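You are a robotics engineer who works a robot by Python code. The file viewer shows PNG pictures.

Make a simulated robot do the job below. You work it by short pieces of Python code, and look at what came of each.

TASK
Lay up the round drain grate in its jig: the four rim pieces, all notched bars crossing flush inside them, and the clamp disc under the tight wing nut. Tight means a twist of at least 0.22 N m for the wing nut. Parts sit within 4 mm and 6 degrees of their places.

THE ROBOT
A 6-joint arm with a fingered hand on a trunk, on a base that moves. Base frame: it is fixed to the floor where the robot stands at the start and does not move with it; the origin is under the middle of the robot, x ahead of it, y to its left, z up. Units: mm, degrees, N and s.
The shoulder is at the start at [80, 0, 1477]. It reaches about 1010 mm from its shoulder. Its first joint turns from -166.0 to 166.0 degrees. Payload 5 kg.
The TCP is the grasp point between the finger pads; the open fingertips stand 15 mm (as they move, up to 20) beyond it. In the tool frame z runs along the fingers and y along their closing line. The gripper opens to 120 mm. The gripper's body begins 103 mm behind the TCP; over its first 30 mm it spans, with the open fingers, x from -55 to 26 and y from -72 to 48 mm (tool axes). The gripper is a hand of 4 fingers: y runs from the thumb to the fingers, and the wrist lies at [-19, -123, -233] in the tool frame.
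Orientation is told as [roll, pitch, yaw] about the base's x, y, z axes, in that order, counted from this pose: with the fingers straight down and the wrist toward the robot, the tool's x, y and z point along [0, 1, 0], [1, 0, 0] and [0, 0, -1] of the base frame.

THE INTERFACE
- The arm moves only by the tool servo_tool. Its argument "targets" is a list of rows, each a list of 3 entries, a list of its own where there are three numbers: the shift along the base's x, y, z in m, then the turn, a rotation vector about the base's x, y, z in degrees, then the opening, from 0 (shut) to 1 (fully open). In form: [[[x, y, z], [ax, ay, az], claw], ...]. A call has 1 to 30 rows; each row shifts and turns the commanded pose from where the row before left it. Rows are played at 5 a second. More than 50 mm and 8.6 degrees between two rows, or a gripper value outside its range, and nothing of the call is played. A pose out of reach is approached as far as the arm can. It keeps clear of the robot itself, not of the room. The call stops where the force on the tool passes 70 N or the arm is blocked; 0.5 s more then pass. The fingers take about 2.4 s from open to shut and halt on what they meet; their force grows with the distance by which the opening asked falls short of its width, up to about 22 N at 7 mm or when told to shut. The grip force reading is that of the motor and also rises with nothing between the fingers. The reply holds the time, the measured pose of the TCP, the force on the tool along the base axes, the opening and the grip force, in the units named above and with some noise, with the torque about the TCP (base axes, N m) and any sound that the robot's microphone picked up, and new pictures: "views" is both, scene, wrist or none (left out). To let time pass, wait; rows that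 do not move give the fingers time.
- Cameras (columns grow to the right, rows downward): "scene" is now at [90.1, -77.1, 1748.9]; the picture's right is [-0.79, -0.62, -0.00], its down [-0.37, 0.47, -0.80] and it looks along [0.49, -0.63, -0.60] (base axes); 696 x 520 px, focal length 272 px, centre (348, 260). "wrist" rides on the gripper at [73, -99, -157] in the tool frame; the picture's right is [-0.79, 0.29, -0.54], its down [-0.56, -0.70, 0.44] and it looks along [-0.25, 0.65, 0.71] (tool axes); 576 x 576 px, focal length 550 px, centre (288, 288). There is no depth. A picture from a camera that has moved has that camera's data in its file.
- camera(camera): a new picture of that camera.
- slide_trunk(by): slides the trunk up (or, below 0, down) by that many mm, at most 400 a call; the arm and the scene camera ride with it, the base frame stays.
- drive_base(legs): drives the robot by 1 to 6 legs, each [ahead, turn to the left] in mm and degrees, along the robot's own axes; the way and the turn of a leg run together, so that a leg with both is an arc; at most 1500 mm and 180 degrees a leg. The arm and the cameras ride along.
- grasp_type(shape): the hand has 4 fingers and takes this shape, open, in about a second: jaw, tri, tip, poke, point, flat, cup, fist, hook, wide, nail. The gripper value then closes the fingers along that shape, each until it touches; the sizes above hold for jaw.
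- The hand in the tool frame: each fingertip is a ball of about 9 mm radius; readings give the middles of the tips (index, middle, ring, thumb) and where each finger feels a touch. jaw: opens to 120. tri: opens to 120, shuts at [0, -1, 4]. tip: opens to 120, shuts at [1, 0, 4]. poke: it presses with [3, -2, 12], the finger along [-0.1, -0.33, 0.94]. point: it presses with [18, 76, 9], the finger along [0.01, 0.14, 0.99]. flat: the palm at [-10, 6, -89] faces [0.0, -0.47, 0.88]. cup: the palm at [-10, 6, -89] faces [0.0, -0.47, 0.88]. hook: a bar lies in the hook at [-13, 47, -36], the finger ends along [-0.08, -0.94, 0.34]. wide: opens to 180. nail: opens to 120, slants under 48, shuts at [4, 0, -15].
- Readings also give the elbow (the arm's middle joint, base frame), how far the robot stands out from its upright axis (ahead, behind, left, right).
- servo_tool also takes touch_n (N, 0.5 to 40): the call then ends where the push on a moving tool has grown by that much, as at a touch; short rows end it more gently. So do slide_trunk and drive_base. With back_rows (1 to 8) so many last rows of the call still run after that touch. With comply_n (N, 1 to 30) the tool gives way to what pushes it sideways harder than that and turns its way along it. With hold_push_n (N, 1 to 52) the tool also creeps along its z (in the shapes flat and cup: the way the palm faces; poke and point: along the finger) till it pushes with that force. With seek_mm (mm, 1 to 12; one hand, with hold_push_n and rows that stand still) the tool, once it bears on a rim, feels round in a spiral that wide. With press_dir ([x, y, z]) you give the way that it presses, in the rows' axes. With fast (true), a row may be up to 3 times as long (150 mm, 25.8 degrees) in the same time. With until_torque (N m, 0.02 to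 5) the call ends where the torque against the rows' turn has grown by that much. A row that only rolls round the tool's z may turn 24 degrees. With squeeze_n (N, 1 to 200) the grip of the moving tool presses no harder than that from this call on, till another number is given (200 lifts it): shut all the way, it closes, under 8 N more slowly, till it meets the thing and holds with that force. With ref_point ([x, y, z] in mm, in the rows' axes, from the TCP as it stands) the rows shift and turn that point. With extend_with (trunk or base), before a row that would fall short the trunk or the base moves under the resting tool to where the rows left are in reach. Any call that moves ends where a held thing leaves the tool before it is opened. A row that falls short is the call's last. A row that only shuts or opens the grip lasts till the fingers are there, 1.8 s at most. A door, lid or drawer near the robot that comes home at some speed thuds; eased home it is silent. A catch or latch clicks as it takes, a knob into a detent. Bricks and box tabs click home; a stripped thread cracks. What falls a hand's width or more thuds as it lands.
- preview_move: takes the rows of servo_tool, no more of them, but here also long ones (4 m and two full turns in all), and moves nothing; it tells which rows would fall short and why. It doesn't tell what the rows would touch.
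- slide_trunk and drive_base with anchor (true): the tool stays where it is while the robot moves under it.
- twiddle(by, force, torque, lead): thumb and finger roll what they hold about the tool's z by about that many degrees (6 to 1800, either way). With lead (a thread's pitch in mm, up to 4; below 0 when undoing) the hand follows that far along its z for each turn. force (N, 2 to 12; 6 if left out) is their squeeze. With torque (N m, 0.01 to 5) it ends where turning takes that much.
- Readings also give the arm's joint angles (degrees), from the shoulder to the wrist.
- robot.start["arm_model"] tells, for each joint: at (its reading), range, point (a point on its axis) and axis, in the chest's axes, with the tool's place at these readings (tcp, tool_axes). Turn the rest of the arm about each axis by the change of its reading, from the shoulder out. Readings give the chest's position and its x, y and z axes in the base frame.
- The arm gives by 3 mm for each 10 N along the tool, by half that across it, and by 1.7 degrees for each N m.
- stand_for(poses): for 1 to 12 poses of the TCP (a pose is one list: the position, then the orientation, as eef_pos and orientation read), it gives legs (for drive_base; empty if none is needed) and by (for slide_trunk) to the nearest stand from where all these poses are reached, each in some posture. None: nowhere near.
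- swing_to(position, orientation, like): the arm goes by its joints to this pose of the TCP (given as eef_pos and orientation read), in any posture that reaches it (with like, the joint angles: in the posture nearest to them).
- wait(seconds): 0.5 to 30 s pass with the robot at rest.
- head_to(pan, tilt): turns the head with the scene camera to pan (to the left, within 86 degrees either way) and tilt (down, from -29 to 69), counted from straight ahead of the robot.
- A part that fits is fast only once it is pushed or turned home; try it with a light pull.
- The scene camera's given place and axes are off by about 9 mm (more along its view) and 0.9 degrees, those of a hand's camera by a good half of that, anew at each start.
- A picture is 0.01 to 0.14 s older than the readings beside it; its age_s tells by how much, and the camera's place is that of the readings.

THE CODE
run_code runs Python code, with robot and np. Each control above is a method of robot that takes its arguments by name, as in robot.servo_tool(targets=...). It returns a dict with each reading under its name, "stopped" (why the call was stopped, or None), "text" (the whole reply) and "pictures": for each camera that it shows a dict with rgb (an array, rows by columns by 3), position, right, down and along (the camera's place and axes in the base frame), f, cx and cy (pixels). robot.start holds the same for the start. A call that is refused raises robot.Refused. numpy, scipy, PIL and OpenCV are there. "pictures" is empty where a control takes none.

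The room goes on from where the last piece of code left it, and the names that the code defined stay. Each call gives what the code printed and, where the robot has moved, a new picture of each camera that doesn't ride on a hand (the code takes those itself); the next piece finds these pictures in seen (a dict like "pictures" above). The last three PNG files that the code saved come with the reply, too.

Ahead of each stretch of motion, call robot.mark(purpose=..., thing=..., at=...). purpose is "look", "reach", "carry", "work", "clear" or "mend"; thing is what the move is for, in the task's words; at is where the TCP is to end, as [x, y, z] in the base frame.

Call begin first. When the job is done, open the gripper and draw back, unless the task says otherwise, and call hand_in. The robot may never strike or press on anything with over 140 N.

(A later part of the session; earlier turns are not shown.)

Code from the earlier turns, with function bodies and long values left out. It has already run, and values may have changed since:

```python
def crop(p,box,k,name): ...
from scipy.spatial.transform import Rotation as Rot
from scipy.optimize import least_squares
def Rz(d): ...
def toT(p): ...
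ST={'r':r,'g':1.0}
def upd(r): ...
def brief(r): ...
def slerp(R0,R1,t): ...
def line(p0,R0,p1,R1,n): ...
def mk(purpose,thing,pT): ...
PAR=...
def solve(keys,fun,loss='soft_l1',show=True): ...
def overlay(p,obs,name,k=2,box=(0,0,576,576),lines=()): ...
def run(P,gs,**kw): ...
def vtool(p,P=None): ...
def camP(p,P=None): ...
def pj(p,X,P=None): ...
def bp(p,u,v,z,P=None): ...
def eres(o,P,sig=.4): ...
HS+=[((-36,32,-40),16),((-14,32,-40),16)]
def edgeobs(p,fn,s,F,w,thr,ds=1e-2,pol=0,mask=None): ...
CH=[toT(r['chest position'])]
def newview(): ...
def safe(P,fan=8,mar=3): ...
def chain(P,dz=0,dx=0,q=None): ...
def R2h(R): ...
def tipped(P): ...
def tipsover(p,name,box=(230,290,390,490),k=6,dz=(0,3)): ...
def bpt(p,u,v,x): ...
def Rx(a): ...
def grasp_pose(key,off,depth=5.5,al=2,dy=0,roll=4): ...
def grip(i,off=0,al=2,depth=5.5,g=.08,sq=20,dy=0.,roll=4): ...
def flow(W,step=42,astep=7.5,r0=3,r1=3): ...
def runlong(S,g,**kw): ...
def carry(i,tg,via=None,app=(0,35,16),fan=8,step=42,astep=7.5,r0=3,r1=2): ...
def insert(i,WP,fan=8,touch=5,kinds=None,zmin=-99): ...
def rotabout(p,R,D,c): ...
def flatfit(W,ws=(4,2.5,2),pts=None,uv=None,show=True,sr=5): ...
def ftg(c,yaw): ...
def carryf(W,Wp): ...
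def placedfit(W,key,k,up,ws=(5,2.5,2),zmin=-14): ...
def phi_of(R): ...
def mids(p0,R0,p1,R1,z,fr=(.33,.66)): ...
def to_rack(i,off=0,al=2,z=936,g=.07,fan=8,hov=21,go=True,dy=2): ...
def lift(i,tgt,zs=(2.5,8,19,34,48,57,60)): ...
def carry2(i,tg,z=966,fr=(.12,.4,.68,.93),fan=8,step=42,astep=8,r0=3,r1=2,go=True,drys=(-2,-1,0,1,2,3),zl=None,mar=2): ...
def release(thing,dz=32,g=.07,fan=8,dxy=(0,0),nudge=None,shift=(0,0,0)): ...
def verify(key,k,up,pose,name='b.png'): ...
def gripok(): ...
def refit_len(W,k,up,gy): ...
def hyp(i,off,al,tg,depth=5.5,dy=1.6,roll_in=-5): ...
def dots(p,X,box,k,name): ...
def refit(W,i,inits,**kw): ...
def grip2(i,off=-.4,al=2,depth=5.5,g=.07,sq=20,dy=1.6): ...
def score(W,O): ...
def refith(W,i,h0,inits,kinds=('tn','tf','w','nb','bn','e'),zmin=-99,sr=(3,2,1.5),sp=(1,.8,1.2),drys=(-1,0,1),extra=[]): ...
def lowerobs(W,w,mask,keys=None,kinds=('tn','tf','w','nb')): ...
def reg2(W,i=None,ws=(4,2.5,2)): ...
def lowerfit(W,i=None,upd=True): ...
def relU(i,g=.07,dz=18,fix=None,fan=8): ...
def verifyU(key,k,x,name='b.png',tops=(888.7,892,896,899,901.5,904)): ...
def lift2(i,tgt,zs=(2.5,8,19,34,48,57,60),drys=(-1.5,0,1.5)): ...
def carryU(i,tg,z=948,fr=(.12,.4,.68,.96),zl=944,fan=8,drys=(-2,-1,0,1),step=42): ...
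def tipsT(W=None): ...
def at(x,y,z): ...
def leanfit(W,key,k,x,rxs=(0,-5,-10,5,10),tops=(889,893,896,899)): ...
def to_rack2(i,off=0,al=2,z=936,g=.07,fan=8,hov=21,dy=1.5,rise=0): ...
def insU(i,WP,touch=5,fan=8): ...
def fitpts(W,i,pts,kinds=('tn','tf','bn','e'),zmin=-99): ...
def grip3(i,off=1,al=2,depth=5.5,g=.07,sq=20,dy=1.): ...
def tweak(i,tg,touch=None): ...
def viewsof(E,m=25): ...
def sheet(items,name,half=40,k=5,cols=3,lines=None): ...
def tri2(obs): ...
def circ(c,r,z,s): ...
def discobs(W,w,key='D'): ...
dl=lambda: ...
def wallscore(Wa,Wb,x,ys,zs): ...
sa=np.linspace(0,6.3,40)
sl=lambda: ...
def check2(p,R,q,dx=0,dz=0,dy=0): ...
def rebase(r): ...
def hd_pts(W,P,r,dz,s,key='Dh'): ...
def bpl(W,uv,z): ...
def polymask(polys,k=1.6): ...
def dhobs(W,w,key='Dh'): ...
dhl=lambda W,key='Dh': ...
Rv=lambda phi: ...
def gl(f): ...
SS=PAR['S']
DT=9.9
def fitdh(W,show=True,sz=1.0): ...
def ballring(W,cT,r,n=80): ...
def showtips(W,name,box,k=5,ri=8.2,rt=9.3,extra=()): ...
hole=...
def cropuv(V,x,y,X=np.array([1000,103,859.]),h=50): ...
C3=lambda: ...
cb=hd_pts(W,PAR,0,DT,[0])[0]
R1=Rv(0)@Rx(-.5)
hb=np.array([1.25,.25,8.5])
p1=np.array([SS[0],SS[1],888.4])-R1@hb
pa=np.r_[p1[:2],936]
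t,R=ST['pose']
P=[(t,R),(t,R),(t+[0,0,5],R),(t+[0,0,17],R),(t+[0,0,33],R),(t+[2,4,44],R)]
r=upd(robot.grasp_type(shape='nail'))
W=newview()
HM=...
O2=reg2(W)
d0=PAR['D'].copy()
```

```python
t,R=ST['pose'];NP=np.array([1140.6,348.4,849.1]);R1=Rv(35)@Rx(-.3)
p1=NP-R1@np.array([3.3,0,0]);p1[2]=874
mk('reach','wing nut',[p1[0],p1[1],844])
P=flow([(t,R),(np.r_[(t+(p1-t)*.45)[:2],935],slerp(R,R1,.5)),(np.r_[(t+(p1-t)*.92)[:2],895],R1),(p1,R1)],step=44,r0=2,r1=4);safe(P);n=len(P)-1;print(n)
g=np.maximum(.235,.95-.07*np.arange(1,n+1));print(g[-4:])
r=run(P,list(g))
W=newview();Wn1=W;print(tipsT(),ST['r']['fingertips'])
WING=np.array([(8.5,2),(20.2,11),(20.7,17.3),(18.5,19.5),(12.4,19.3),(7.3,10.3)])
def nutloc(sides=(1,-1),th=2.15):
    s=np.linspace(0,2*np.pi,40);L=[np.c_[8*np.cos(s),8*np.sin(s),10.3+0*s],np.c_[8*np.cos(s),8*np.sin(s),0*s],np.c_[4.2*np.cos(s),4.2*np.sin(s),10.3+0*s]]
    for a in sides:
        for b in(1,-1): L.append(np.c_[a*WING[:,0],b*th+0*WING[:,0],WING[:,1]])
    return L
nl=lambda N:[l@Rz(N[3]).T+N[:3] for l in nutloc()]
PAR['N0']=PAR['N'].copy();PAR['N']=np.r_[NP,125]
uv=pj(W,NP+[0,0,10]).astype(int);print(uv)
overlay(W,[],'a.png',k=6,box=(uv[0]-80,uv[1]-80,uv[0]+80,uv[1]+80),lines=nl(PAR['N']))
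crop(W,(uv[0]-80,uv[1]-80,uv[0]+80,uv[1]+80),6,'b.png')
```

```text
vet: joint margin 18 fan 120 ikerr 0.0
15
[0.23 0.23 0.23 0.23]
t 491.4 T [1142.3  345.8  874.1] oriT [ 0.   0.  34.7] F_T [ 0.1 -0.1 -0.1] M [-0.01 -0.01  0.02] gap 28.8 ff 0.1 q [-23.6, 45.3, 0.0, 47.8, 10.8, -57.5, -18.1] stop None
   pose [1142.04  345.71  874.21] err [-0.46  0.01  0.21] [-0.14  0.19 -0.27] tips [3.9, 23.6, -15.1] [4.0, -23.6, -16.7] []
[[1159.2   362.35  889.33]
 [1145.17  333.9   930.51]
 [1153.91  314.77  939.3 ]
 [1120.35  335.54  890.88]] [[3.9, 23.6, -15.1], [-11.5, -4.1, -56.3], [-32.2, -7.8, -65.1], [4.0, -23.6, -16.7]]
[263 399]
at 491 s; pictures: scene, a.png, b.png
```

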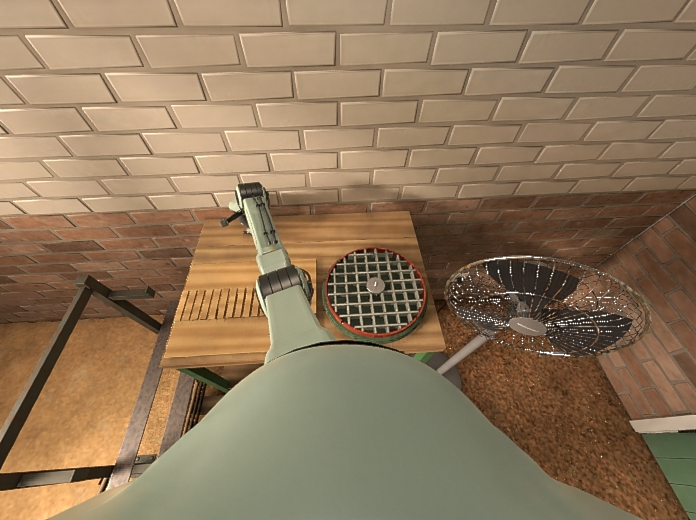

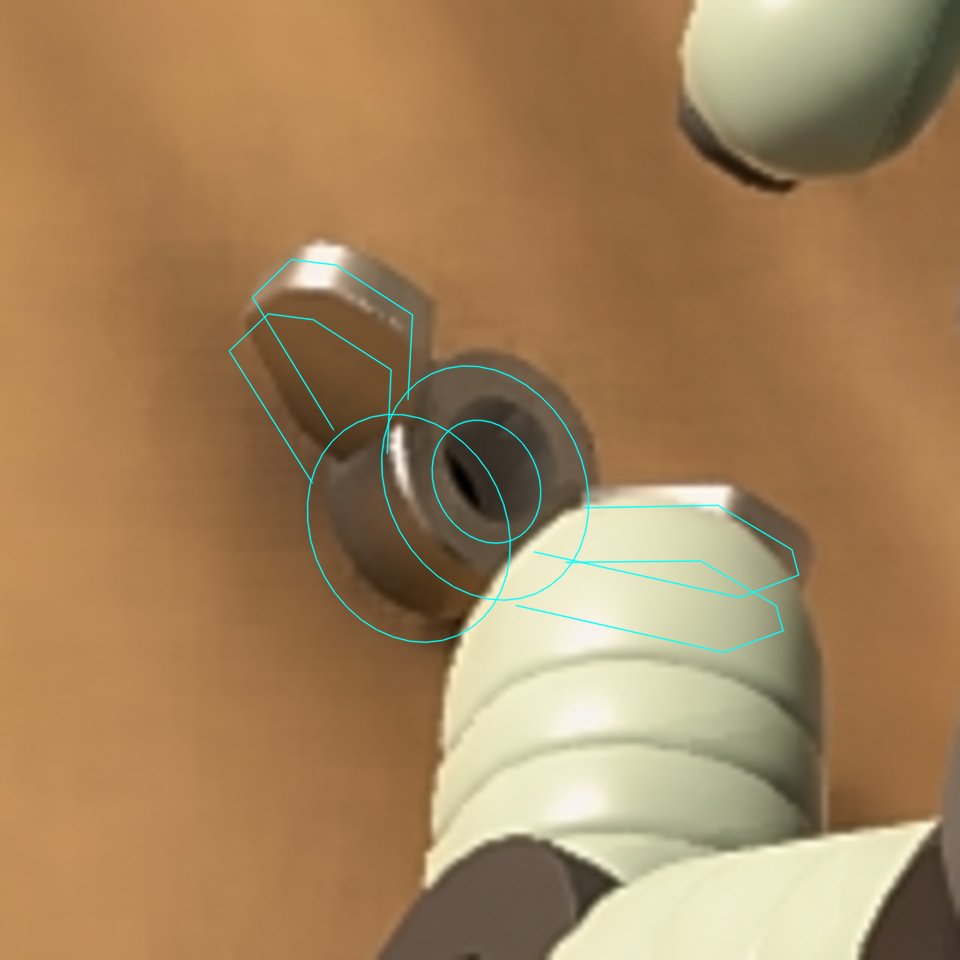

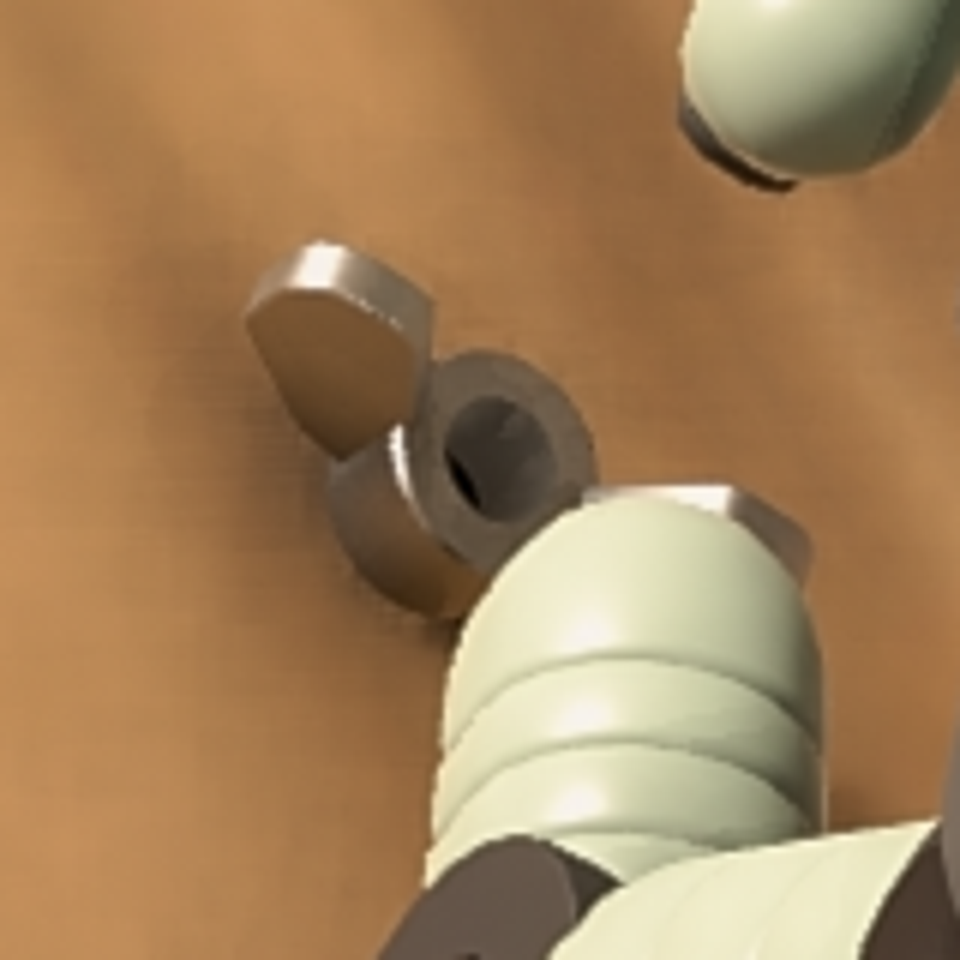

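```python
W=Wn1;o0=np.array([183,319.])
def nutX(W,P,loc,key):
    N=P[key]
    if key.endswith('h'):   # pose in the tool frame
        t,R=vtool(W);Rn=Rot.from_rotvec([N[3],N[4],0],degrees=True).as_matrix()@Rz(N[5])@np.diag([1,-1,-1.])
        return (loc@Rn.T+N[:3])@R.T+t
    Rn=Rot.from_rotvec([N[4],N[5],0],degrees=True).as_matrix()@Rz(N[3])
    return loc@Rn.T+N[:3]
PAR['NG']=np.array([7.9,4.2,10.2,2.15])  # hub r, hole r, hub height, half wing thickness
c=bp(W,*(o0+np.array([500,458])/6),859.3);print(c)
PAR['N']=np.array([c[0],c[1],849.1,125,0,0])
def ringobs(W,w,key,mask,kinds=('top','hole','bot')):
    F=W['rgb'].astype(float);Rc,oc=camP(W)
    A=nutX(W,PAR,np.vstack([np.zeros(3),np.eye(3)]),key);ol=(A[1:]-A[0])@(oc-A[0]);a0=np.arctan2(ol[1],ol[0])
    def cl(r,z,s): s=np.asarray(s,float);return np.c_[r*np.cos(s),r*np.sin(s),z+0*s]
    far=a0+np.linspace(1.6,2*np.pi-1.6,24);far=far[np.abs(np.sin(far))>.4]
    near=a0+np.linspace(-1.3,1.3,16);near=near[np.abs(np.sin(near))>.4]
    O=[]
    for kd,fn,s in(('top',lambda P,s:nutX(W,P,cl(P['NG'][0],P['NG'][2],s),key),far),('hole',lambda P,s:nutX(W,P,cl(P['NG'][1],P['NG'][2],s),key),np.linspace(0,2*np.pi,20,endpoint=False)),('bot',lambda P,s:nutX(W,P,cl(P['NG'][0],0,s),key),near)):
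        if kd in kinds:
            o=edgeobs(W,fn,s,F,w,2.0,mask=mask);o['kind']=kd;o['sig']=.4;o['neff']=8;O.append(o)
    return O
def cropmask(polys,o,k): return ~polymask([[(o[0]+x/k,o[1]+y/k) for x,y in p] for p in polys],k=1)
Mn=cropmask([[(410,960),(435,640),(490,560),(580,488),(720,500),(830,640),(960,960)]],o0,6)
n0=PAR['N'].copy()
for w in (2.5,1.5):
    O=ringobs(W,w,'N',Mn);solve(['N','NG'],lambda P:[eres(o,P) for o in O]+[(P['N']-n0)/[3,3,.3,.01,.01,.01],(P['NG']-[7.9,4.2,10.2,2.15])/[.5,.5,1,.01]],show=w<2)
# wing corners
near=[(247,322),(285,290),(330,290),(425,357),(415,410),(340,462),(295,420)];farp=[(325,240),(436,303)];oth=[(728,486),(812,545)]
def onplane(uv,N,yl):
    Rc,oc=camP(W);d=Rc@np.array([(uv[0]-288)/W['f'],(uv[1]-288)/W['f'],1]);Rn=Rz(N[3]);ol=Rn.T@(oc-N[:3]);dl_=Rn.T@d
    return (ol+dl_*(yl-ol[1])/dl_[1]).round(1)
for psi in (123,125,127):
    N=PAR['N'].copy();N[3]=psi
    print(psi,[tuple(onplane(o0+np.array(p)/6,N,2.15)[[0,2]]) for p in near][:4],[tuple(onplane(o0+np.array(p)/6,N,-2.15)[[0,2]]) for p in farp+oth])
N=PAR['N'];print(np.array([onplane(o0+np.array(p)/6,N,2.15) for p in near]))
overlay(W,O,'a.png',k=6,box=(183,319,343,479),lines=nl(PAR['N']))
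```

```text
[1142.53  349.31  859.3 ]
N [1142.53  349.14  849.1   125.     -0.     -0.  ] +- [0.25 0.07 0.3  0.01 0.01 0.01]
NG [ 7.66  4.28 10.25  2.15] +- [0.1  0.07 0.26 0.01]
cost 1.3714990999516794 52
123 [(np.float64(20.2), np.float64(10.7)), (np.float64(20.4), np.float64(16.4)), (np.float64(18.6), np.float64(19.2)), (np.float64(10.8), np.float64(18.9))] [(np.float64(19.7), np.float64(17.1)), (np.float64(11.4), np.float64(18.2)), (np.float64(-12.0), np.float64(19.5)), (np.float64(-19.5), np.float64(19.2))]
125 [(np.float64(20.6), np.float64(11.8)), (np.float64(20.9), np.float64(17.5)), (np.float64(19.0), np.float64(20.3)), (np.float64(11.1), np.float64(19.5))] [(np.float64(19.9), np.float64(18.2)), (np.float64(11.5), np.float64(18.8)), (np.float64(-12.4), np.float64(18.8)), (np.float64(-20.1), np.float64(18.2))]
127 [(np.float64(21.1), np.float64(13.0)), (np.float64(21.3), np.float64(18.7)), (np.float64(19.4), np.float64(21.3)), (np.float64(11.5), np.float64(20.1))] [(np.float64(20.2), np.float64(19.3)), (np.float64(11.7), np.float64(19.5)), (np.float64(-12.9), np.float64(18.2)), (np.float64(-20.8), np.float64(17.1))]
[[20.6  2.2 11.8]
 [20.9  2.2 17.5]
 [19.   2.2 20.3]
 [11.1  2.2 19.5]
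 [ 8.2  2.2 13.4]
 [ 8.   2.2  2.8]
 [12.6  2.2  4.4]]
at 491 s; pictures: a.png
```

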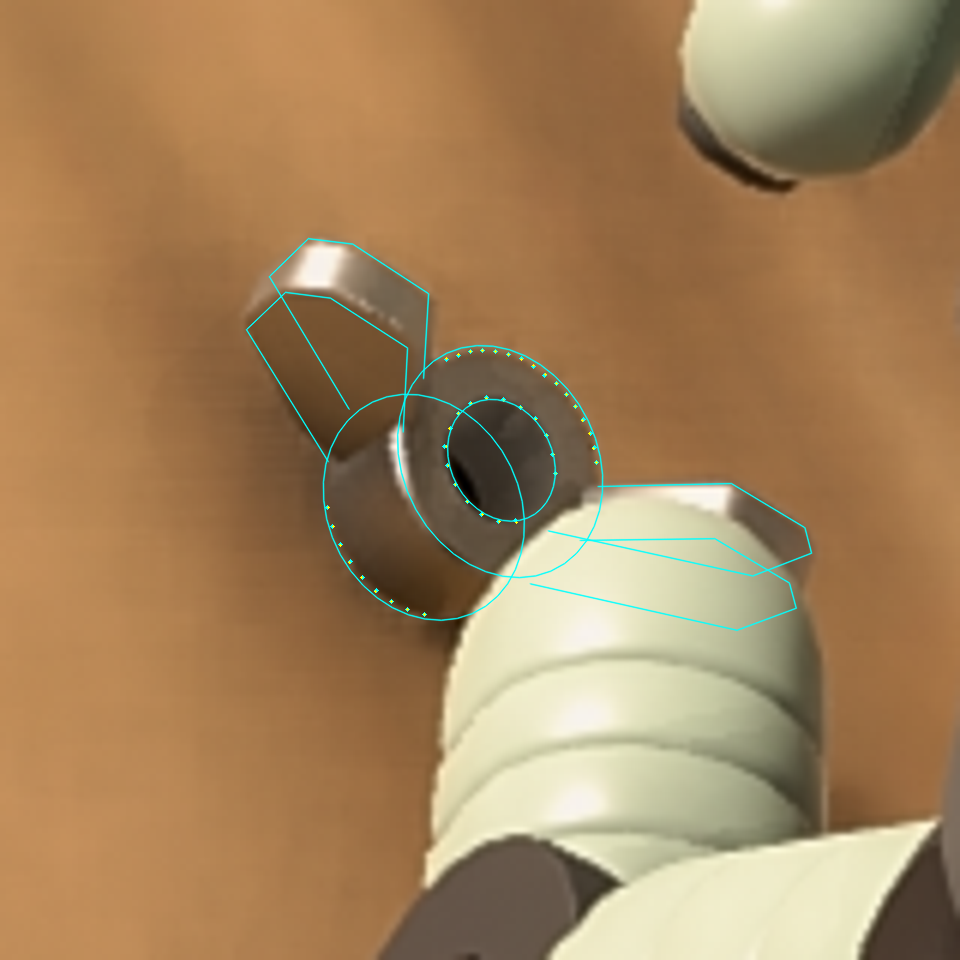

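```python
WING=np.array([(8,2.6),(12.6,4.4),(20.4,11.4),(20.6,17),(18.9,19.6),(11.3,19.2),(8.2,13.2),(7.5,10.2)])
PAR['N'][3]=124.4;N=PAR['N'];t,R=ST['pose']
R2=Rv(34.4)@Rx(-3.5)
wp=N[:3]+Rz(N[3])@np.array([-15.2,0,14.1])
p1=wp-R2@np.array([3.8,0,-15.7]);print(wp,p1)
mk('reach','wing nut',p1)
P=[(t,R),(t+(p1-t)*[.35,.35,.08],slerp(R,R2,.4)),(t+(p1-t)*[.8,.8,.25],slerp(R,R2,.85)),(t+(p1-t)*[1,1,.5],R2),(t+(p1-t)*[1,1,.8],R2),(p1,R2)]
r=run(P,[.235]*5,touch_n=4)
W=newview();print(tipsT(),ST['r']['fingertips'])
t,R=vtool(W);print('nut base in tool',R.T@(N[:3]-t))
overlay(W,[],'a.png',k=5,box=(200,280,390,470),lines=nl(PAR['N']))
```

```text
[1151.12  336.6   863.2 ] [1154.05  334.01  847.53]
t 493.3 T [1153.4  332.4  848.4] oriT [ 0.1 -3.6 34.2] F_T [-0.9 -0.  -0.6] M [ 0.01 -0.03  0.01] gap 28.8 ff 0.1 q [-22.0, 44.7, 0.0, 43.3, 14.0, -49.5, -21.7] stop None
   pose [1153.74  333.27  848.44] err [-0.31 -0.73  0.91] [ 0.08 -0.04 -0.12] tips [3.9, 23.6, -15.1] [4.0, -23.6, -16.7] []
[[1170.24  349.22  864.99]
 [1153.96  319.45  904.37]
 [1162.06  299.19  912.47]
 [1131.17  322.72  863.64]] [[3.9, 23.6, -15.1], [-11.5, -4.1, -56.3], [-32.8, -8.3, -64.7], [4.0, -23.6, -16.7]]
nut base in tool [19.43 -0.29 -0.66]
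at 493 s; pictures: scene, a.png
```

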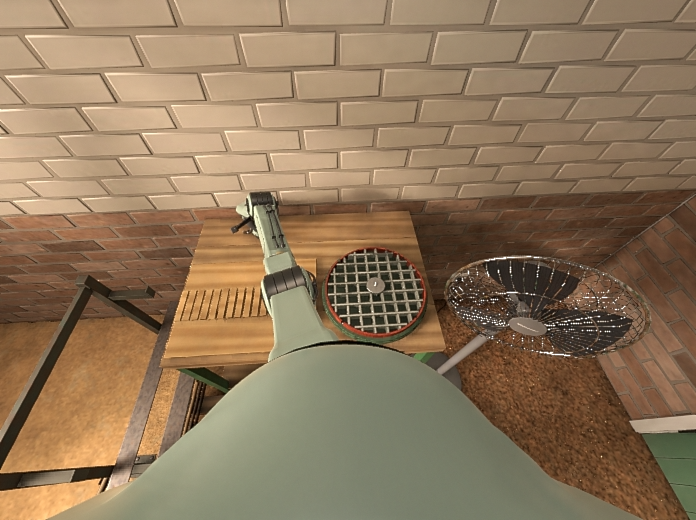

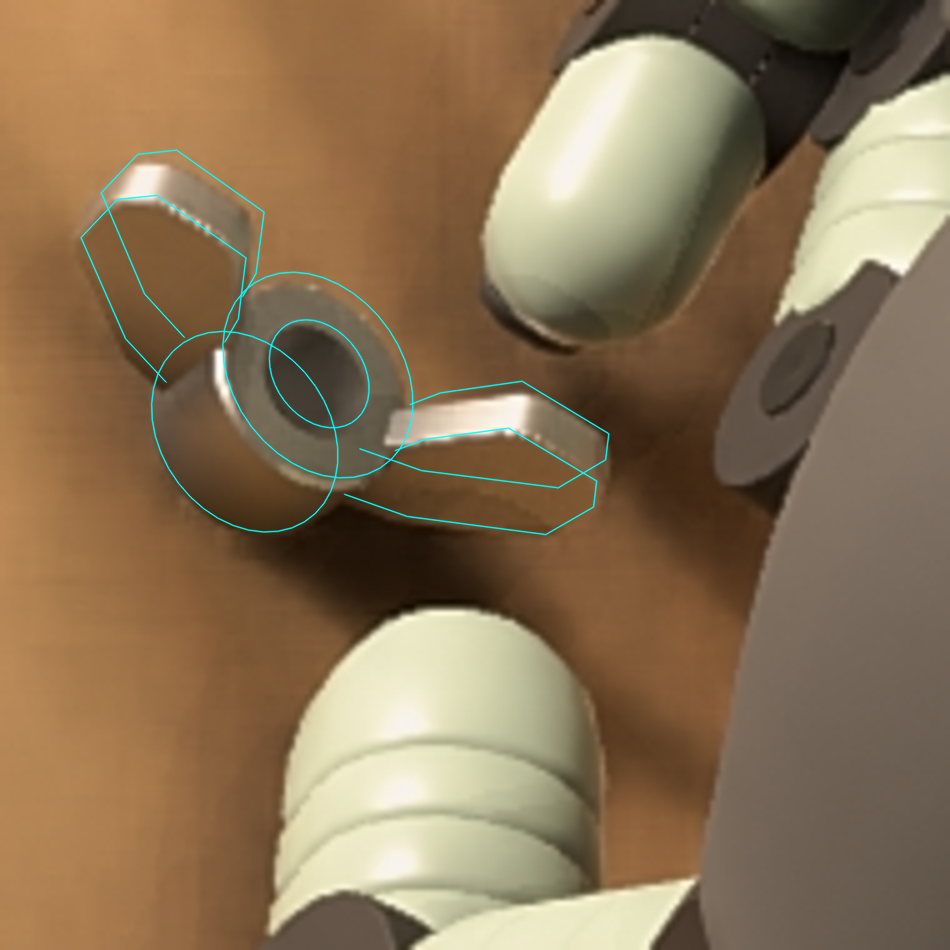

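```python
Wn2=W
PAR['WG']=np.array([(8,2.6),(12.6,4.4),(20.4,11.4),(20.6,17),(18.9,19.6),(11.3,19.2),(8.2,13.2)]).ravel().astype(float)
SEG=[(1,1,0,1),(1,1,1,2),(1,-1,4,5),(1,1,4,5),(1,-1,3,4),(1,1,3,4),(1,-1,5,6),(-1,-1,5,6),(-1,1,5,6),(-1,-1,4,5),(-1,1,4,5),(-1,1,0,1),(-1,1,1,2)]
def wseg(P,a,b,i,j,s):
    Wg=P['WG'].reshape(-1,2);s=np.asarray(s,float)[:,None];q=Wg[i]*(1-s)+Wg[j]*s
    return np.c_[a*q[:,0],b*P['NG'][3]+0*q[:,0],q[:,1]]
def wingobs(W,w,key,mask,segs=None):
    F=W['rgb'].astype(float);O=[]
    for sg in (segs or SEG):
        o=edgeobs(W,lambda P,s,sg=sg:nutX(W,P,wseg(P,*sg,s),key),np.linspace(.2,.8,5),F,w,2.0,mask=mask);o['kind']=sg;o['sig']=.5;o['neff']=2;O.append(o)
    return O
def nutlines(W,key):
    s=np.linspace(0,2*np.pi,40);G_=PAR['NG'];Wg=PAR['WG'].reshape(-1,2)
    L=[np.c_[G_[0]*np.cos(s),G_[0]*np.sin(s),G_[2]+0*s],np.c_[G_[0]*np.cos(s),G_[0]*np.sin(s),0*s],np.c_[G_[1]*np.cos(s),G_[1]*np.sin(s),G_[2]+0*s]]
    for a in(1,-1):
        for b in(1,-1):L.append(np.c_[a*Wg[:,0],b*G_[3]+0*Wg[:,0],Wg[:,1]])
    return [nutX(W,PAR,l,key) for l in L]
PAR['N2']=PAR['N'].copy();c=bp(W,200+317/5,280+377/5,859.35);PAR['N2'][:2]=c[:2]
n2=PAR['N2'].copy();wg0=PAR['WG'].copy();n0=PAR['N'].copy()
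for w in (2.5,1.5,1.2):
    O=ringobs(W,w,'N2',None)+wingobs(W,w,'N2',None);O1=ringobs(Wn1,w,'N',Mn)+wingobs(Wn1,w,'N',Mn,SEG[:7]+[SEG[7],SEG[9]])
    solve(['N','N2','NG','WG'],lambda P:[eres(o,P) for o in O+O1]+[(P['N']-n0)/[3,3,.4,3,.2,.2],(P['N2']-n2)/[3,3,.4,3,.2,.2],[(P['N'][3]-P['N2'][3])/.3],(P['NG']-[7.7,4.25,10.2,2.1])/[.5,.5,.5,.3],(P['WG']-wg0)/.7],show=w<1.3)
overlay(W,O,'a.png',k=7,box=(205,300,335,400),lines=nutlines(W,'N2'))
t,R=vtool(W);print('base in tool',R.T@(PAR['N2'][:3]-t),'pinch point in tool',R.T@(nutX(W,PAR,np.array([[-15,0,13.5]]),'N2')[0]-t))
```

```text
N [1142.45  349.12  849.24  125.2     0.02   -0.02] +- [0.3  0.07 0.4  0.26 0.19 0.19]
N2 [1141.95  348.72  848.97  125.21   -0.12    0.03] +- [0.33 0.08 0.38 0.25 0.22 0.19]
NG [ 7.64  4.29 10.17  1.82] +- [0.06 0.05 0.16 0.05]
WG [ 8.17  2.05 12.55  3.72 20.59 11.19 20.86 17.19 18.74 19.98 12.07 19.89  8.32 13.14] +- [0.71 0.41 0.53 0.42 0.57 0.54 0.5  0.62 0.33 0.24 0.25 0.24 0.38 0.63]
cost 13.800371268338111 231
base in tool [19.41 -1.01 -0.59] pinch point in tool [  4.44   0.1  -14.08]
at 493 s; pictures: a.png
```

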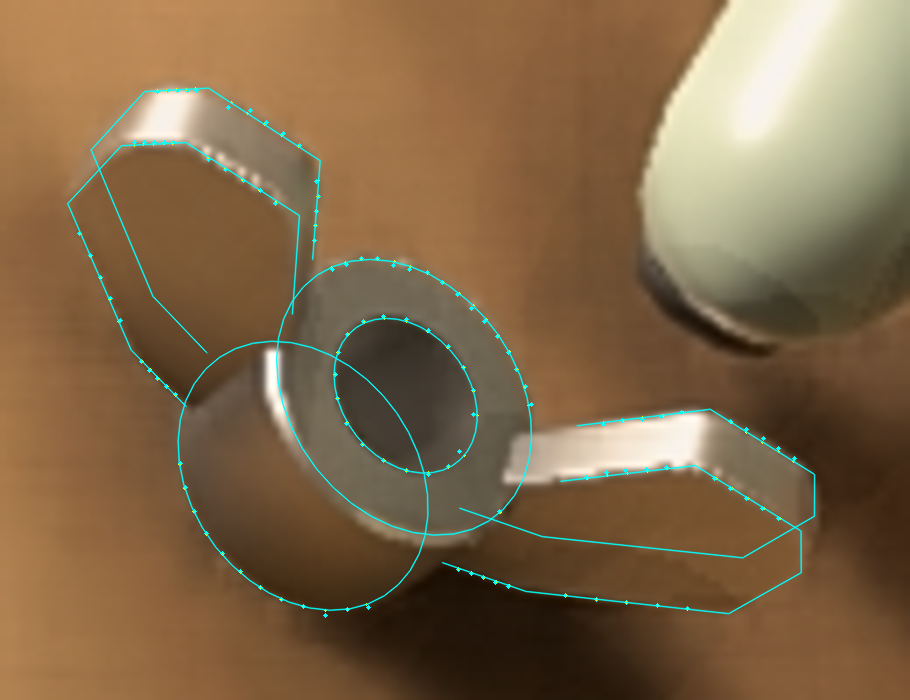

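```python
t,R=ST['pose'];p1=t+[0,0,-1.5]+R[:,0]*.4
P=[(t,R),(p1,R),(p1,R),(p1,R),(p1,R)]
r=run(P,[.16,0,0,0],squeeze_n=14);print(r.get('touch'),r['fingertips'])
W=newview();t,R=vtool(W)
# nut pose in the tool frame, from the table pose
def tohand(W,keyT):
    t,R=vtool(W);A=nutX(W,PAR,np.vstack([np.zeros(3),np.eye(3)]),keyT);Rn=R.T@(A[1:]-A[0]).T;M=Rn@np.diag([1,-1,-1.])
    s=least_squares(lambda x:(Rot.from_rotvec([x[0],x[1],0],degrees=True).as_matrix()@Rz(x[2])-M).ravel(),[0,0,0.]).x
    return np.r_[R.T@(A[0]-t),s]
PAR['Nh']=tohand(W,'N2');print(PAR['Nh'])
overlay(W,[],'a.png',k=6,box=(205,290,365,450),lines=nutlines(W,'Nh'))
```

```text
t 495.7 T [1153.3  332.7  846.6] oriT [ 0.1 -3.5 34.4] F_T [-0.6  0.  -0.1] M [0.03 0.   0.  ] gap 0.2 ff 14.2 q [-22.0, 44.8, 0.0, 42.8, 14.0, -49.1, -21.8] stop None
   pose [1153.59  333.35  846.41] err [ 0.08 -0.26 -0.53] [0.02 0.06 0.04] tips [7.6, 5.1, -16.1] [3.2, -12.3, -16.7] ['mean force: [-0.17, -0.14, -0.08]', 'touch: [[7.5, -0.5, -16.0], -, -, [5.5, -4.9, -15.2]]']
[[7.5, -0.5, -16.0], None, None, [5.5, -4.9, -15.2]] [[7.6, 5.1, -16.1], [-10.8, -5.1, -62.7], [-33.1, -8.5, -72.4], [3.2, -12.3, -16.7]]
[19.27 -0.79 -2.58  3.63 -0.18 -0.89]
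at 496 s; pictures: scene, a.png
```

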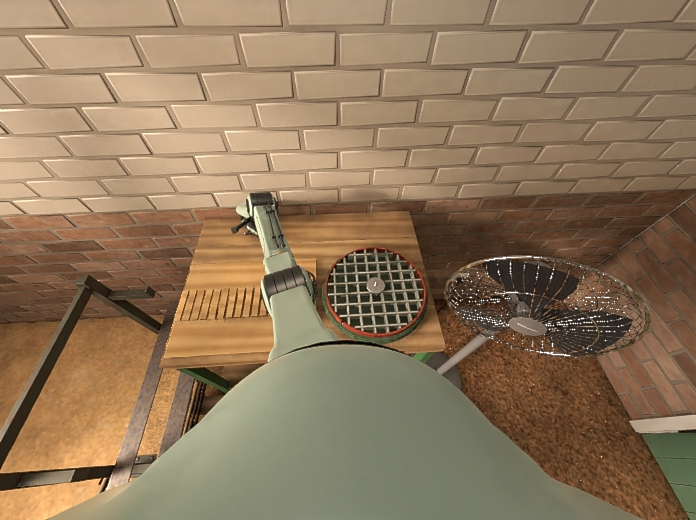

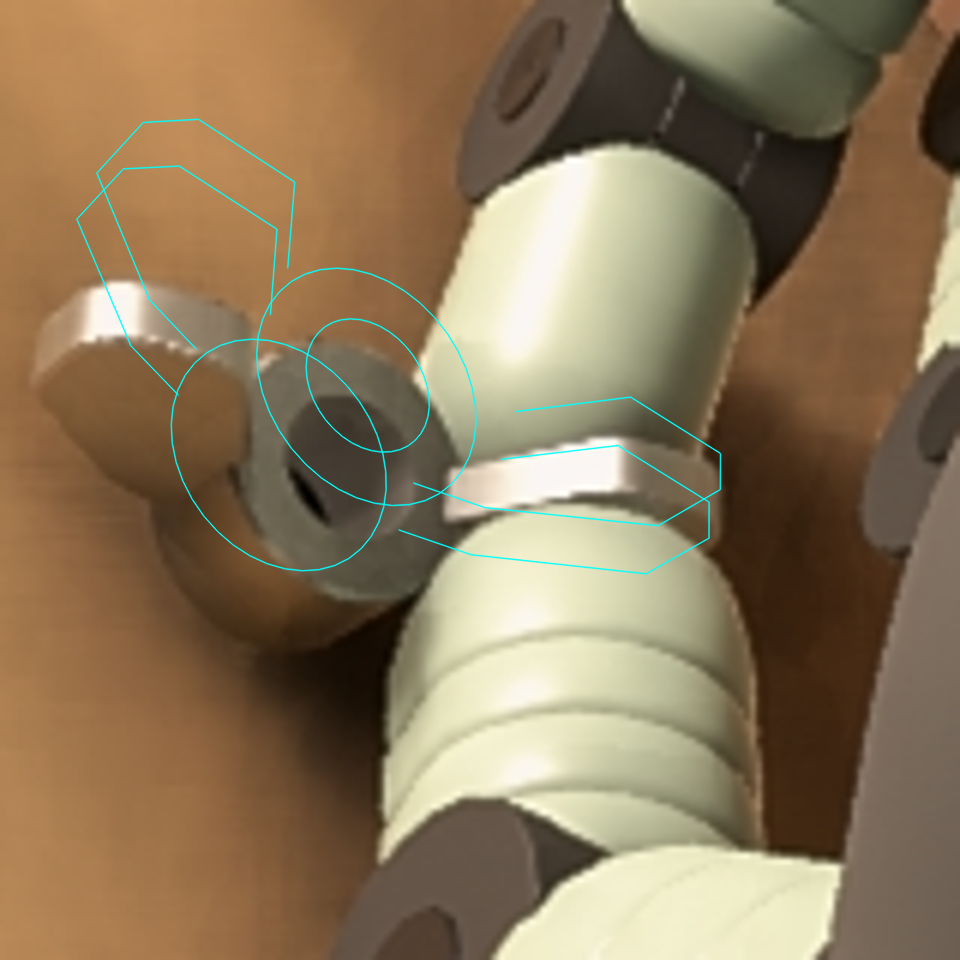

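```python
oN=np.array([205,290.])
Mnh=cropmask([[(380,960),(385,640),(430,570),(470,525),(560,503),(660,515),(740,600),(770,960)],[(405,385),(470,190),(560,0),(960,0),(960,300),(720,440),(620,428),(520,440),(460,452)]],oN,6)
def ptfit(W,key,pts):
    h0=PAR[key].copy()
    solve([key],lambda P:[(pj(W,nutX(W,P,np.array([l],float),key))[0]-uv)/.7 for l,uv in pts]+[(P[key]-h0)/[8,8,1.5,8,8,30]],show=False)
th=PAR['NG'][3]
ptfit(W,'Nh',[((0,0,10.17),oN+np.array([350,462])/6),((-12.07,-th,19.89),oN+np.array([620,437])/6),((-12.07,th,19.89),oN+np.array([620,487])/6),((18.74,-th,19.98),oN+np.array([140,284])/6),((18.74,th,19.98),oN+np.array([140,337])/6)])
def fitnh(W,mask,key='Nh',ws=(2.5,1.5,1.2),show=True,sz=1.5,kinds=('top','hole','bot'),segs=None):
    h0=PAR[key].copy()
    for w in ws:
        O=ringobs(W,w,key,mask,kinds)+wingobs(W,w,key,mask,segs)
        solve([key],lambda P:[eres(o,P) for o in O]+[(P[key]-h0)/([5,5,sz,6,6,10] if key.endswith('h') else [3,3,sz,10,5,5])],show=show and w==ws[-1])
    return O
O=fitnh(W,Mnh);PAR['Nh_tab']=PAR['Nh'].copy()
def nutax(W,key='Nh'):
    A=nutX(W,PAR,np.vstack([np.zeros(3),np.eye(3)]),key);Rn=(A[1:]-A[0]).T
    return A[0],Rn
b,Rn=nutax(W);print('base',b,'axis',Rn[:,2]*57.3,'psi',np.degrees(np.arctan2(Rn[1,0],Rn[0,0])))
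overlay(W,O,'a.png',k=6,box=(205,290,365,450),lines=nutlines(W,'Nh'))
qc=np.array(ST['r']['joint angles'])
for dz in (60,100,140,170):
    out=[]
    for ph in (90,75,60,0,-60,-80,-100,-120,-135):
        Rr=Rv(ph)@Rx(-3.5);p=np.array([SS[0],SS[1],913])-Rr@np.array([19,-6,-2.5])
        q=np.array([21,2.9,0,129,15.5,-96.7,-18.3])
        for f in np.linspace(0,1,8):
            Rq=Rv(ph*f);q,e,m,c,el=check2(p,Rq if f<1 else Rr,q,dz=dz)
        out.append((ph,round(m),round(c)))
    print(dz,out)
```

```text
Nh [ 18.52  -6.35  -3.4    0.84  -1.32 -16.14] +- [0.26 0.39 0.62 0.37 0.49 0.31]
cost 9.822389147784989 97
base [1137.75  344.95  849.44] axis [-2.92 -0.51 57.22] psi 140.38106410173614
60 [(90, -5, 48), (75, 2, 27), (60, 9, 11), (0, 30, 86), (-60, 27, 101), (-80, 14, 112), (-100, 1, 131), (-120, -10, 138), (-135, -17, 143)]
100 [(90, 0, 48), (75, 7, 27), (60, 14, 11), (0, 36, 86), (-60, 33, 101), (-80, 19, 112), (-100, 6, 131), (-120, -5, 138), (-135, -12, 143)]
140 [(90, 6, 48), (75, 12, 27), (60, 19, 11), (0, 42, 86), (-60, 39, 101), (-80, 24, 112), (-100, 11, 131), (-120, 0, 138), (-135, -6, 143)]
170 [(90, 10, 48), (75, 16, 27), (60, 22, 11), (0, 47, 86), (-60, 43, 101), (-80, 28, 112), (-100, 15, 131), (-120, 4, 138), (-135, -2, 143)]
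at 496 s; pictures: a.png
```

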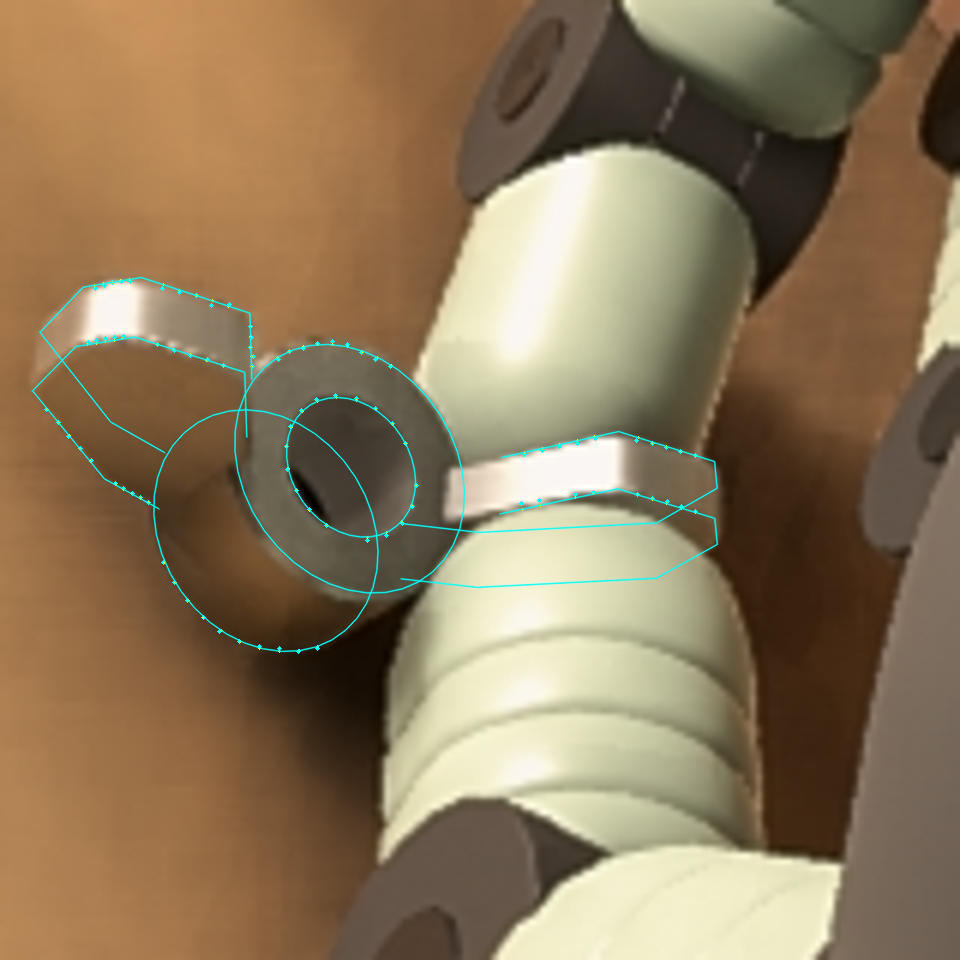

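```python
t,R=ST['pose']
mk('carry','wing nut',[SS[0]+15,SS[1]-12,911])
P=[(t,R),(t+[0,0,4],R),(t+[-3,-2,12],R),(t+[-10,-8,19],R),(t+[-14,-12,21],R)]
r=run(P,[0]*4)
r=upd(robot.slide_trunk(by=150));brief(r);print(r.get('touch'),r['trunk travel left (down, up)'])
CH.append(toT(r['chest position'])-[0,0,(-756-r['trunk travel left (down, up)'][0])])
W=newview();ST['pose']=W['tp'];O=fitnh(W,Mnh)
overlay(W,O,'a.png',k=6,box=(205,290,365,450),lines=nutlines(W,'Nh_tab') if False else nutlines(W,'Nh'))
print(HS)
```

```text
t 497.0 T [1138.5  321.3  866.9] oriT [ 0.2 -3.7 34.3] F_T [-0.   0.3  0.4] M [ 0.   -0.01 -0.02] gap 0.2 ff 14.0 q [-21.4, 40.3, 0.0, 54.7, 13.2, -56.4, -20.3] stop None
   pose [1138.93  321.78  866.89] err [-0.66  0.44 -0.52] [ 0.08 -0.06 -0.02] tips [7.6, 5.1, -16.1] [3.2, -12.3, -16.7] ['touch: [[6.2, -0.9, -15.1], -, -, [6.5, -5.5, -13.8]]']
t 499.4 T [1138.3  322.1 1016.9] oriT [ 0.1 -3.5 34.3] F_T [-0.2  0.3  0.3] M [0. 0. 0.] gap 0.2 ff 14.0 q [-21.5, 40.4, 0.0, 54.5, 13.2, -56.3, -20.3] stop None
[[6.6, -1.6, -14.3], None, None, [7.1, -5.2, -14.6]] [-815.0, 25.0]
Nh [ 19.21  -6.02  -4.45  -1.62  -0.48 -16.33] +- [0.39 0.62 1.04 0.66 0.65 0.41]
cost 14.58062086524037 47
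[((-42, 32, -60), 18), ((-42, 32, -95), 18), ((-42, 10, -125), 18), ((-42, -20, -150), 18), ((-42, -44, -120), 18), ((-15, 32, -60), 18), ((-15, 32, -95), 18), ((-15, 10, -125), 18), ((-15, -20, -150), 18), ((-15, -44, -120), 18), ((11, 32, -60), 18), ((11, 32, -95), 18), ((11, 10, -125), 18), ((11, -20, -150), 18), ((11, -44, -120), 18), ((73, -99, -157), 32), ((30, -90, -170), 25), ((-19, -81, -177), 45), ((-19, -123, -233), 75), ((0, -45, -70), 22), ((0, -25, -30), 14), ((8, 25, -30), 14), ((-36, 32, -40), 16), ((-14, 32, -40), 16)]
at 499 s; pictures: scene, a.png
```

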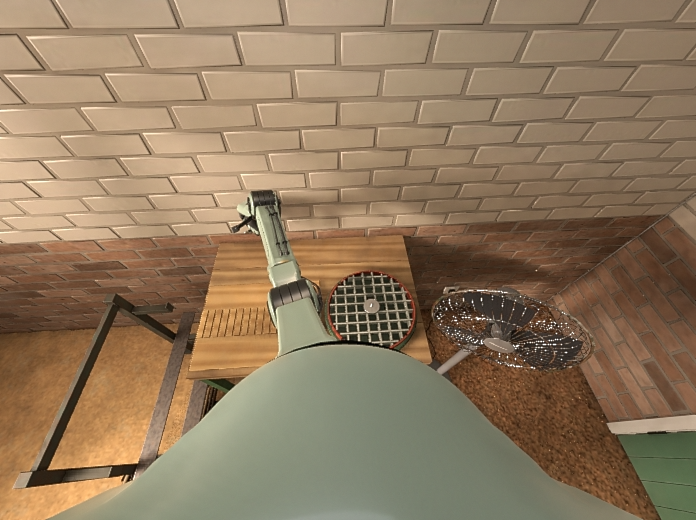

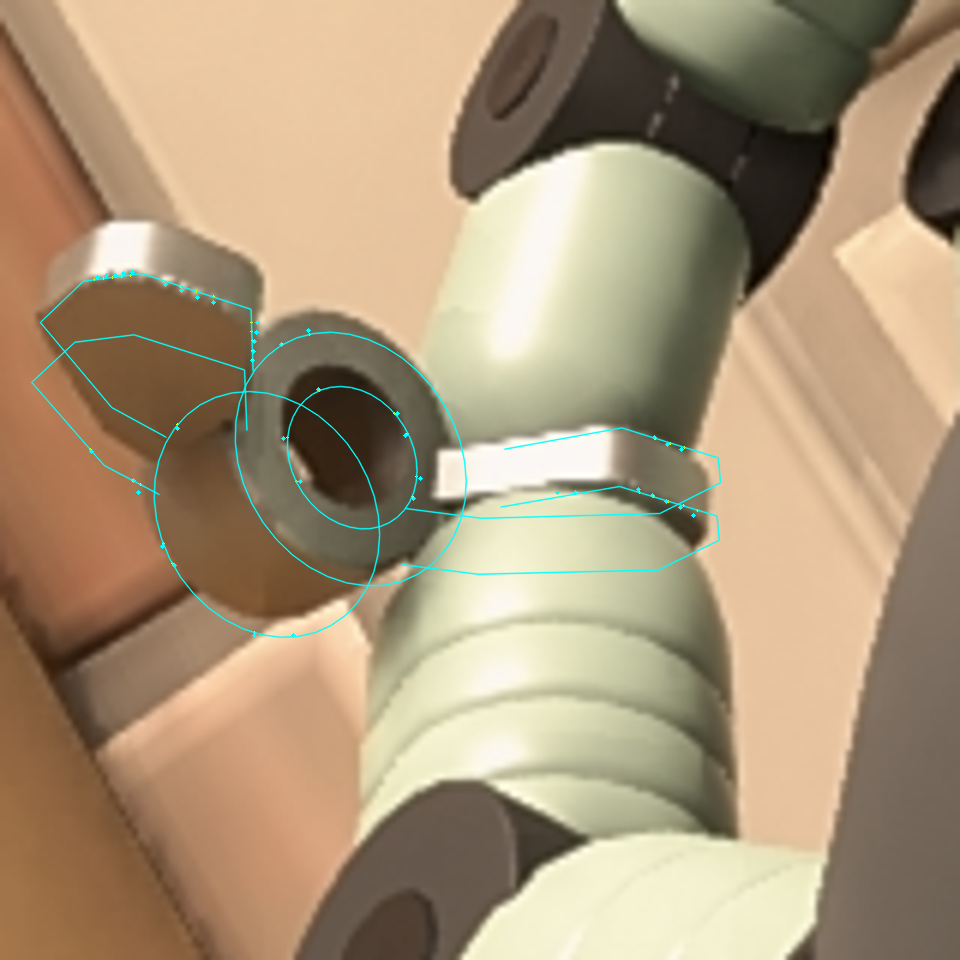

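```python
PAR['Nh']=PAR['Nh_tab'].copy()
ptfit(W,'Nh',[((0,0,10.17),oN+np.array([348,437])/6),((-12.07,-th,19.89),oN+np.array([610,428])/6),((-12.07,th,19.89),oN+np.array([610,482])/6),((18.74,-th,19.98),oN+np.array([150,222])/6),((18.74,th,19.98),oN+np.array([150,275])/6)])
print(PAR['Nh'])
Mnh=cropmask([[(355,960),(365,640),(410,555),(450,508),(550,492),(650,505),(725,600),(750,960)],[(415,365),(460,190),(550,0),(960,0),(960,300),(715,430),(610,418),(520,428),(452,440)]],oN,6)
O=fitnh(W,Mnh,ws=(2.5,2,1.5,1.2));PAR['Nh_1']=PAR['Nh'].copy()
overlay(W,O,'a.png',k=6,box=(205,290,365,450),lines=nutlines(W,'Nh'))
```

```text
[ 19.75  -4.77  -3.07   1.26   1.03 -11.02]
Nh [ 20.57  -5.65  -4.44   1.89   2.09 -11.96] +- [0.24 0.36 0.57 0.34 0.5  0.35]
cost 8.937070199417303 99
at 499 s; pictures: a.png
```

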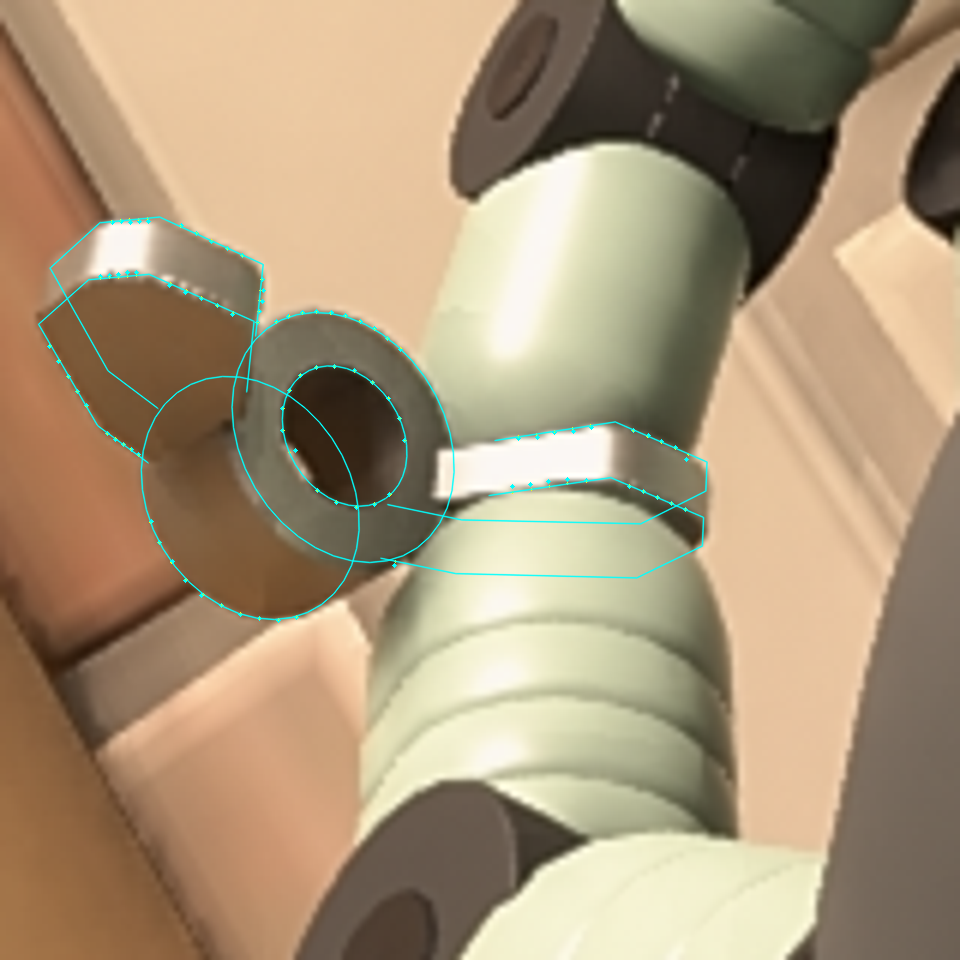

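```python
def toolfornut(pos,phi,key='Nh'):
    h=PAR[key];Rt=Rot.from_rotvec([h[3],h[4],0],degrees=True).as_matrix()
    Rr=Rv(phi)@Rt.T
    return np.asarray(pos,float)-Rr@h[:3],Rr
t,R=ST['pose'];p1,R1=toolfornut([SS[0],SS[1],934],35);print(p1)
P=flow([(t,R),(np.r_[(t+(p1-t)*.85)[:2],952],slerp(R,R1,.85)),(p1,R1)],step=34,r0=3,r1=4);safe(P);print(len(P))
r=run(P,[0]*(len(P)-1));print(r.get('touch'))
W=newview();O=fitnh(W,Mnh,sz=.8)
HM=~polymask([[(325,545),(340,510),(380,515),(440,530),(470,420),(560,290),(700,220),(800,195),(921,230),(921,740),(700,910),(470,900),(385,800),(400,640),(380,640)]]);HMn=HM.copy()
O2=reg2(W);b,Rn=nutax(W);print('base',b,'axis',Rn[:,2]*57.3)
overlay(W,[],'a.png',k=1.6,lines=nutlines(W,'Nh')+sl())
overlay(W,O,'b.png',k=6,box=(185,290,345,450),lines=nutlines(W,'Nh')+sl())
```

```text
[877.89 -99.3  930.5 ]
vet: joint margin 31 fan 41 ikerr 0.0
20
t 503.5 T [ 878.7 -100.7  930.5] oriT [-2.3 -2.3 35.3] F_T [-0.  -0.4 -0.3] M [ 0.02 -0.02  0.  ] gap 0.2 ff 14.5 q [28.7, 4.4, 0.0, 96.5, 35.4, -83.4, -67.4] stop None
   pose [878.92 -99.53 930.59] err [ 1.03 -0.23  0.09] [ 0.06 -0.45  0.29] tips [7.6, 5.1, -16.1] [4.4, -12.3, -16.7] ['touch: [[7.3, -1.3, -15.1], -, -, [6.7, -4.6, -15.2]]']
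[[7.3, -1.3, -15.1], None, None, [6.7, -4.6, -15.2]]
Nh [ 20.59  -5.56  -4.65   1.91   2.04 -11.22] +- [0.22 0.32 0.5  0.36 0.5  0.35]
cost 12.788378454885724 100
reg [-1.05 -0.28 -0.34  0.01  0.06  0.03] [] [('L18', 'tn', 15, 0.3), ('L18', 'tf', 15, 0.5), ('L90', 'tn', 40, -0.1), ('L90', 'tf', 40, 0.2), ('R90', 'tn', 2, -0.3), ('R90', 'tf', 1, 0.2), ('R18', 'tn', 16, 0.9), ('R18', 'tf', 18, -0.4), ('L126', 'tn', 25, -0.0), ('L126', 'tf', 24, 0.4), ('L54', 'tn', 41, -0.8), ('L54', 'tf', 44, -0.4), ('R54', 'tn', 8, -0.3), ('R54', 'tf', 6, 0.4), ('U+54', 'tn', 46, -0.4), ('U+54', 'tf', 47, 0.1), ('U+18', 'tn', 54, -0.2), ('U+18', 'tf', 56, 0.4), ('U+126', 'tn', 6, -0.3), ('U+126', 'tf', 6, 0.5), ('U-54', 'tn', 33, 0.1), ('U-54', 'tf', 39, 0.1), ('U+90', 'tn', 32, -0.2), ('U+90', 'tf', 29, 0.5), ('U-18', 'tn', 68, -0.2), ('U-18', 'tf', 69, 0.1)]
base [861.2  -86.19 933.86] axis [-0.41 -0.02 57.3 ]
at 504 s; pictures: scene, a.png, b.png
```

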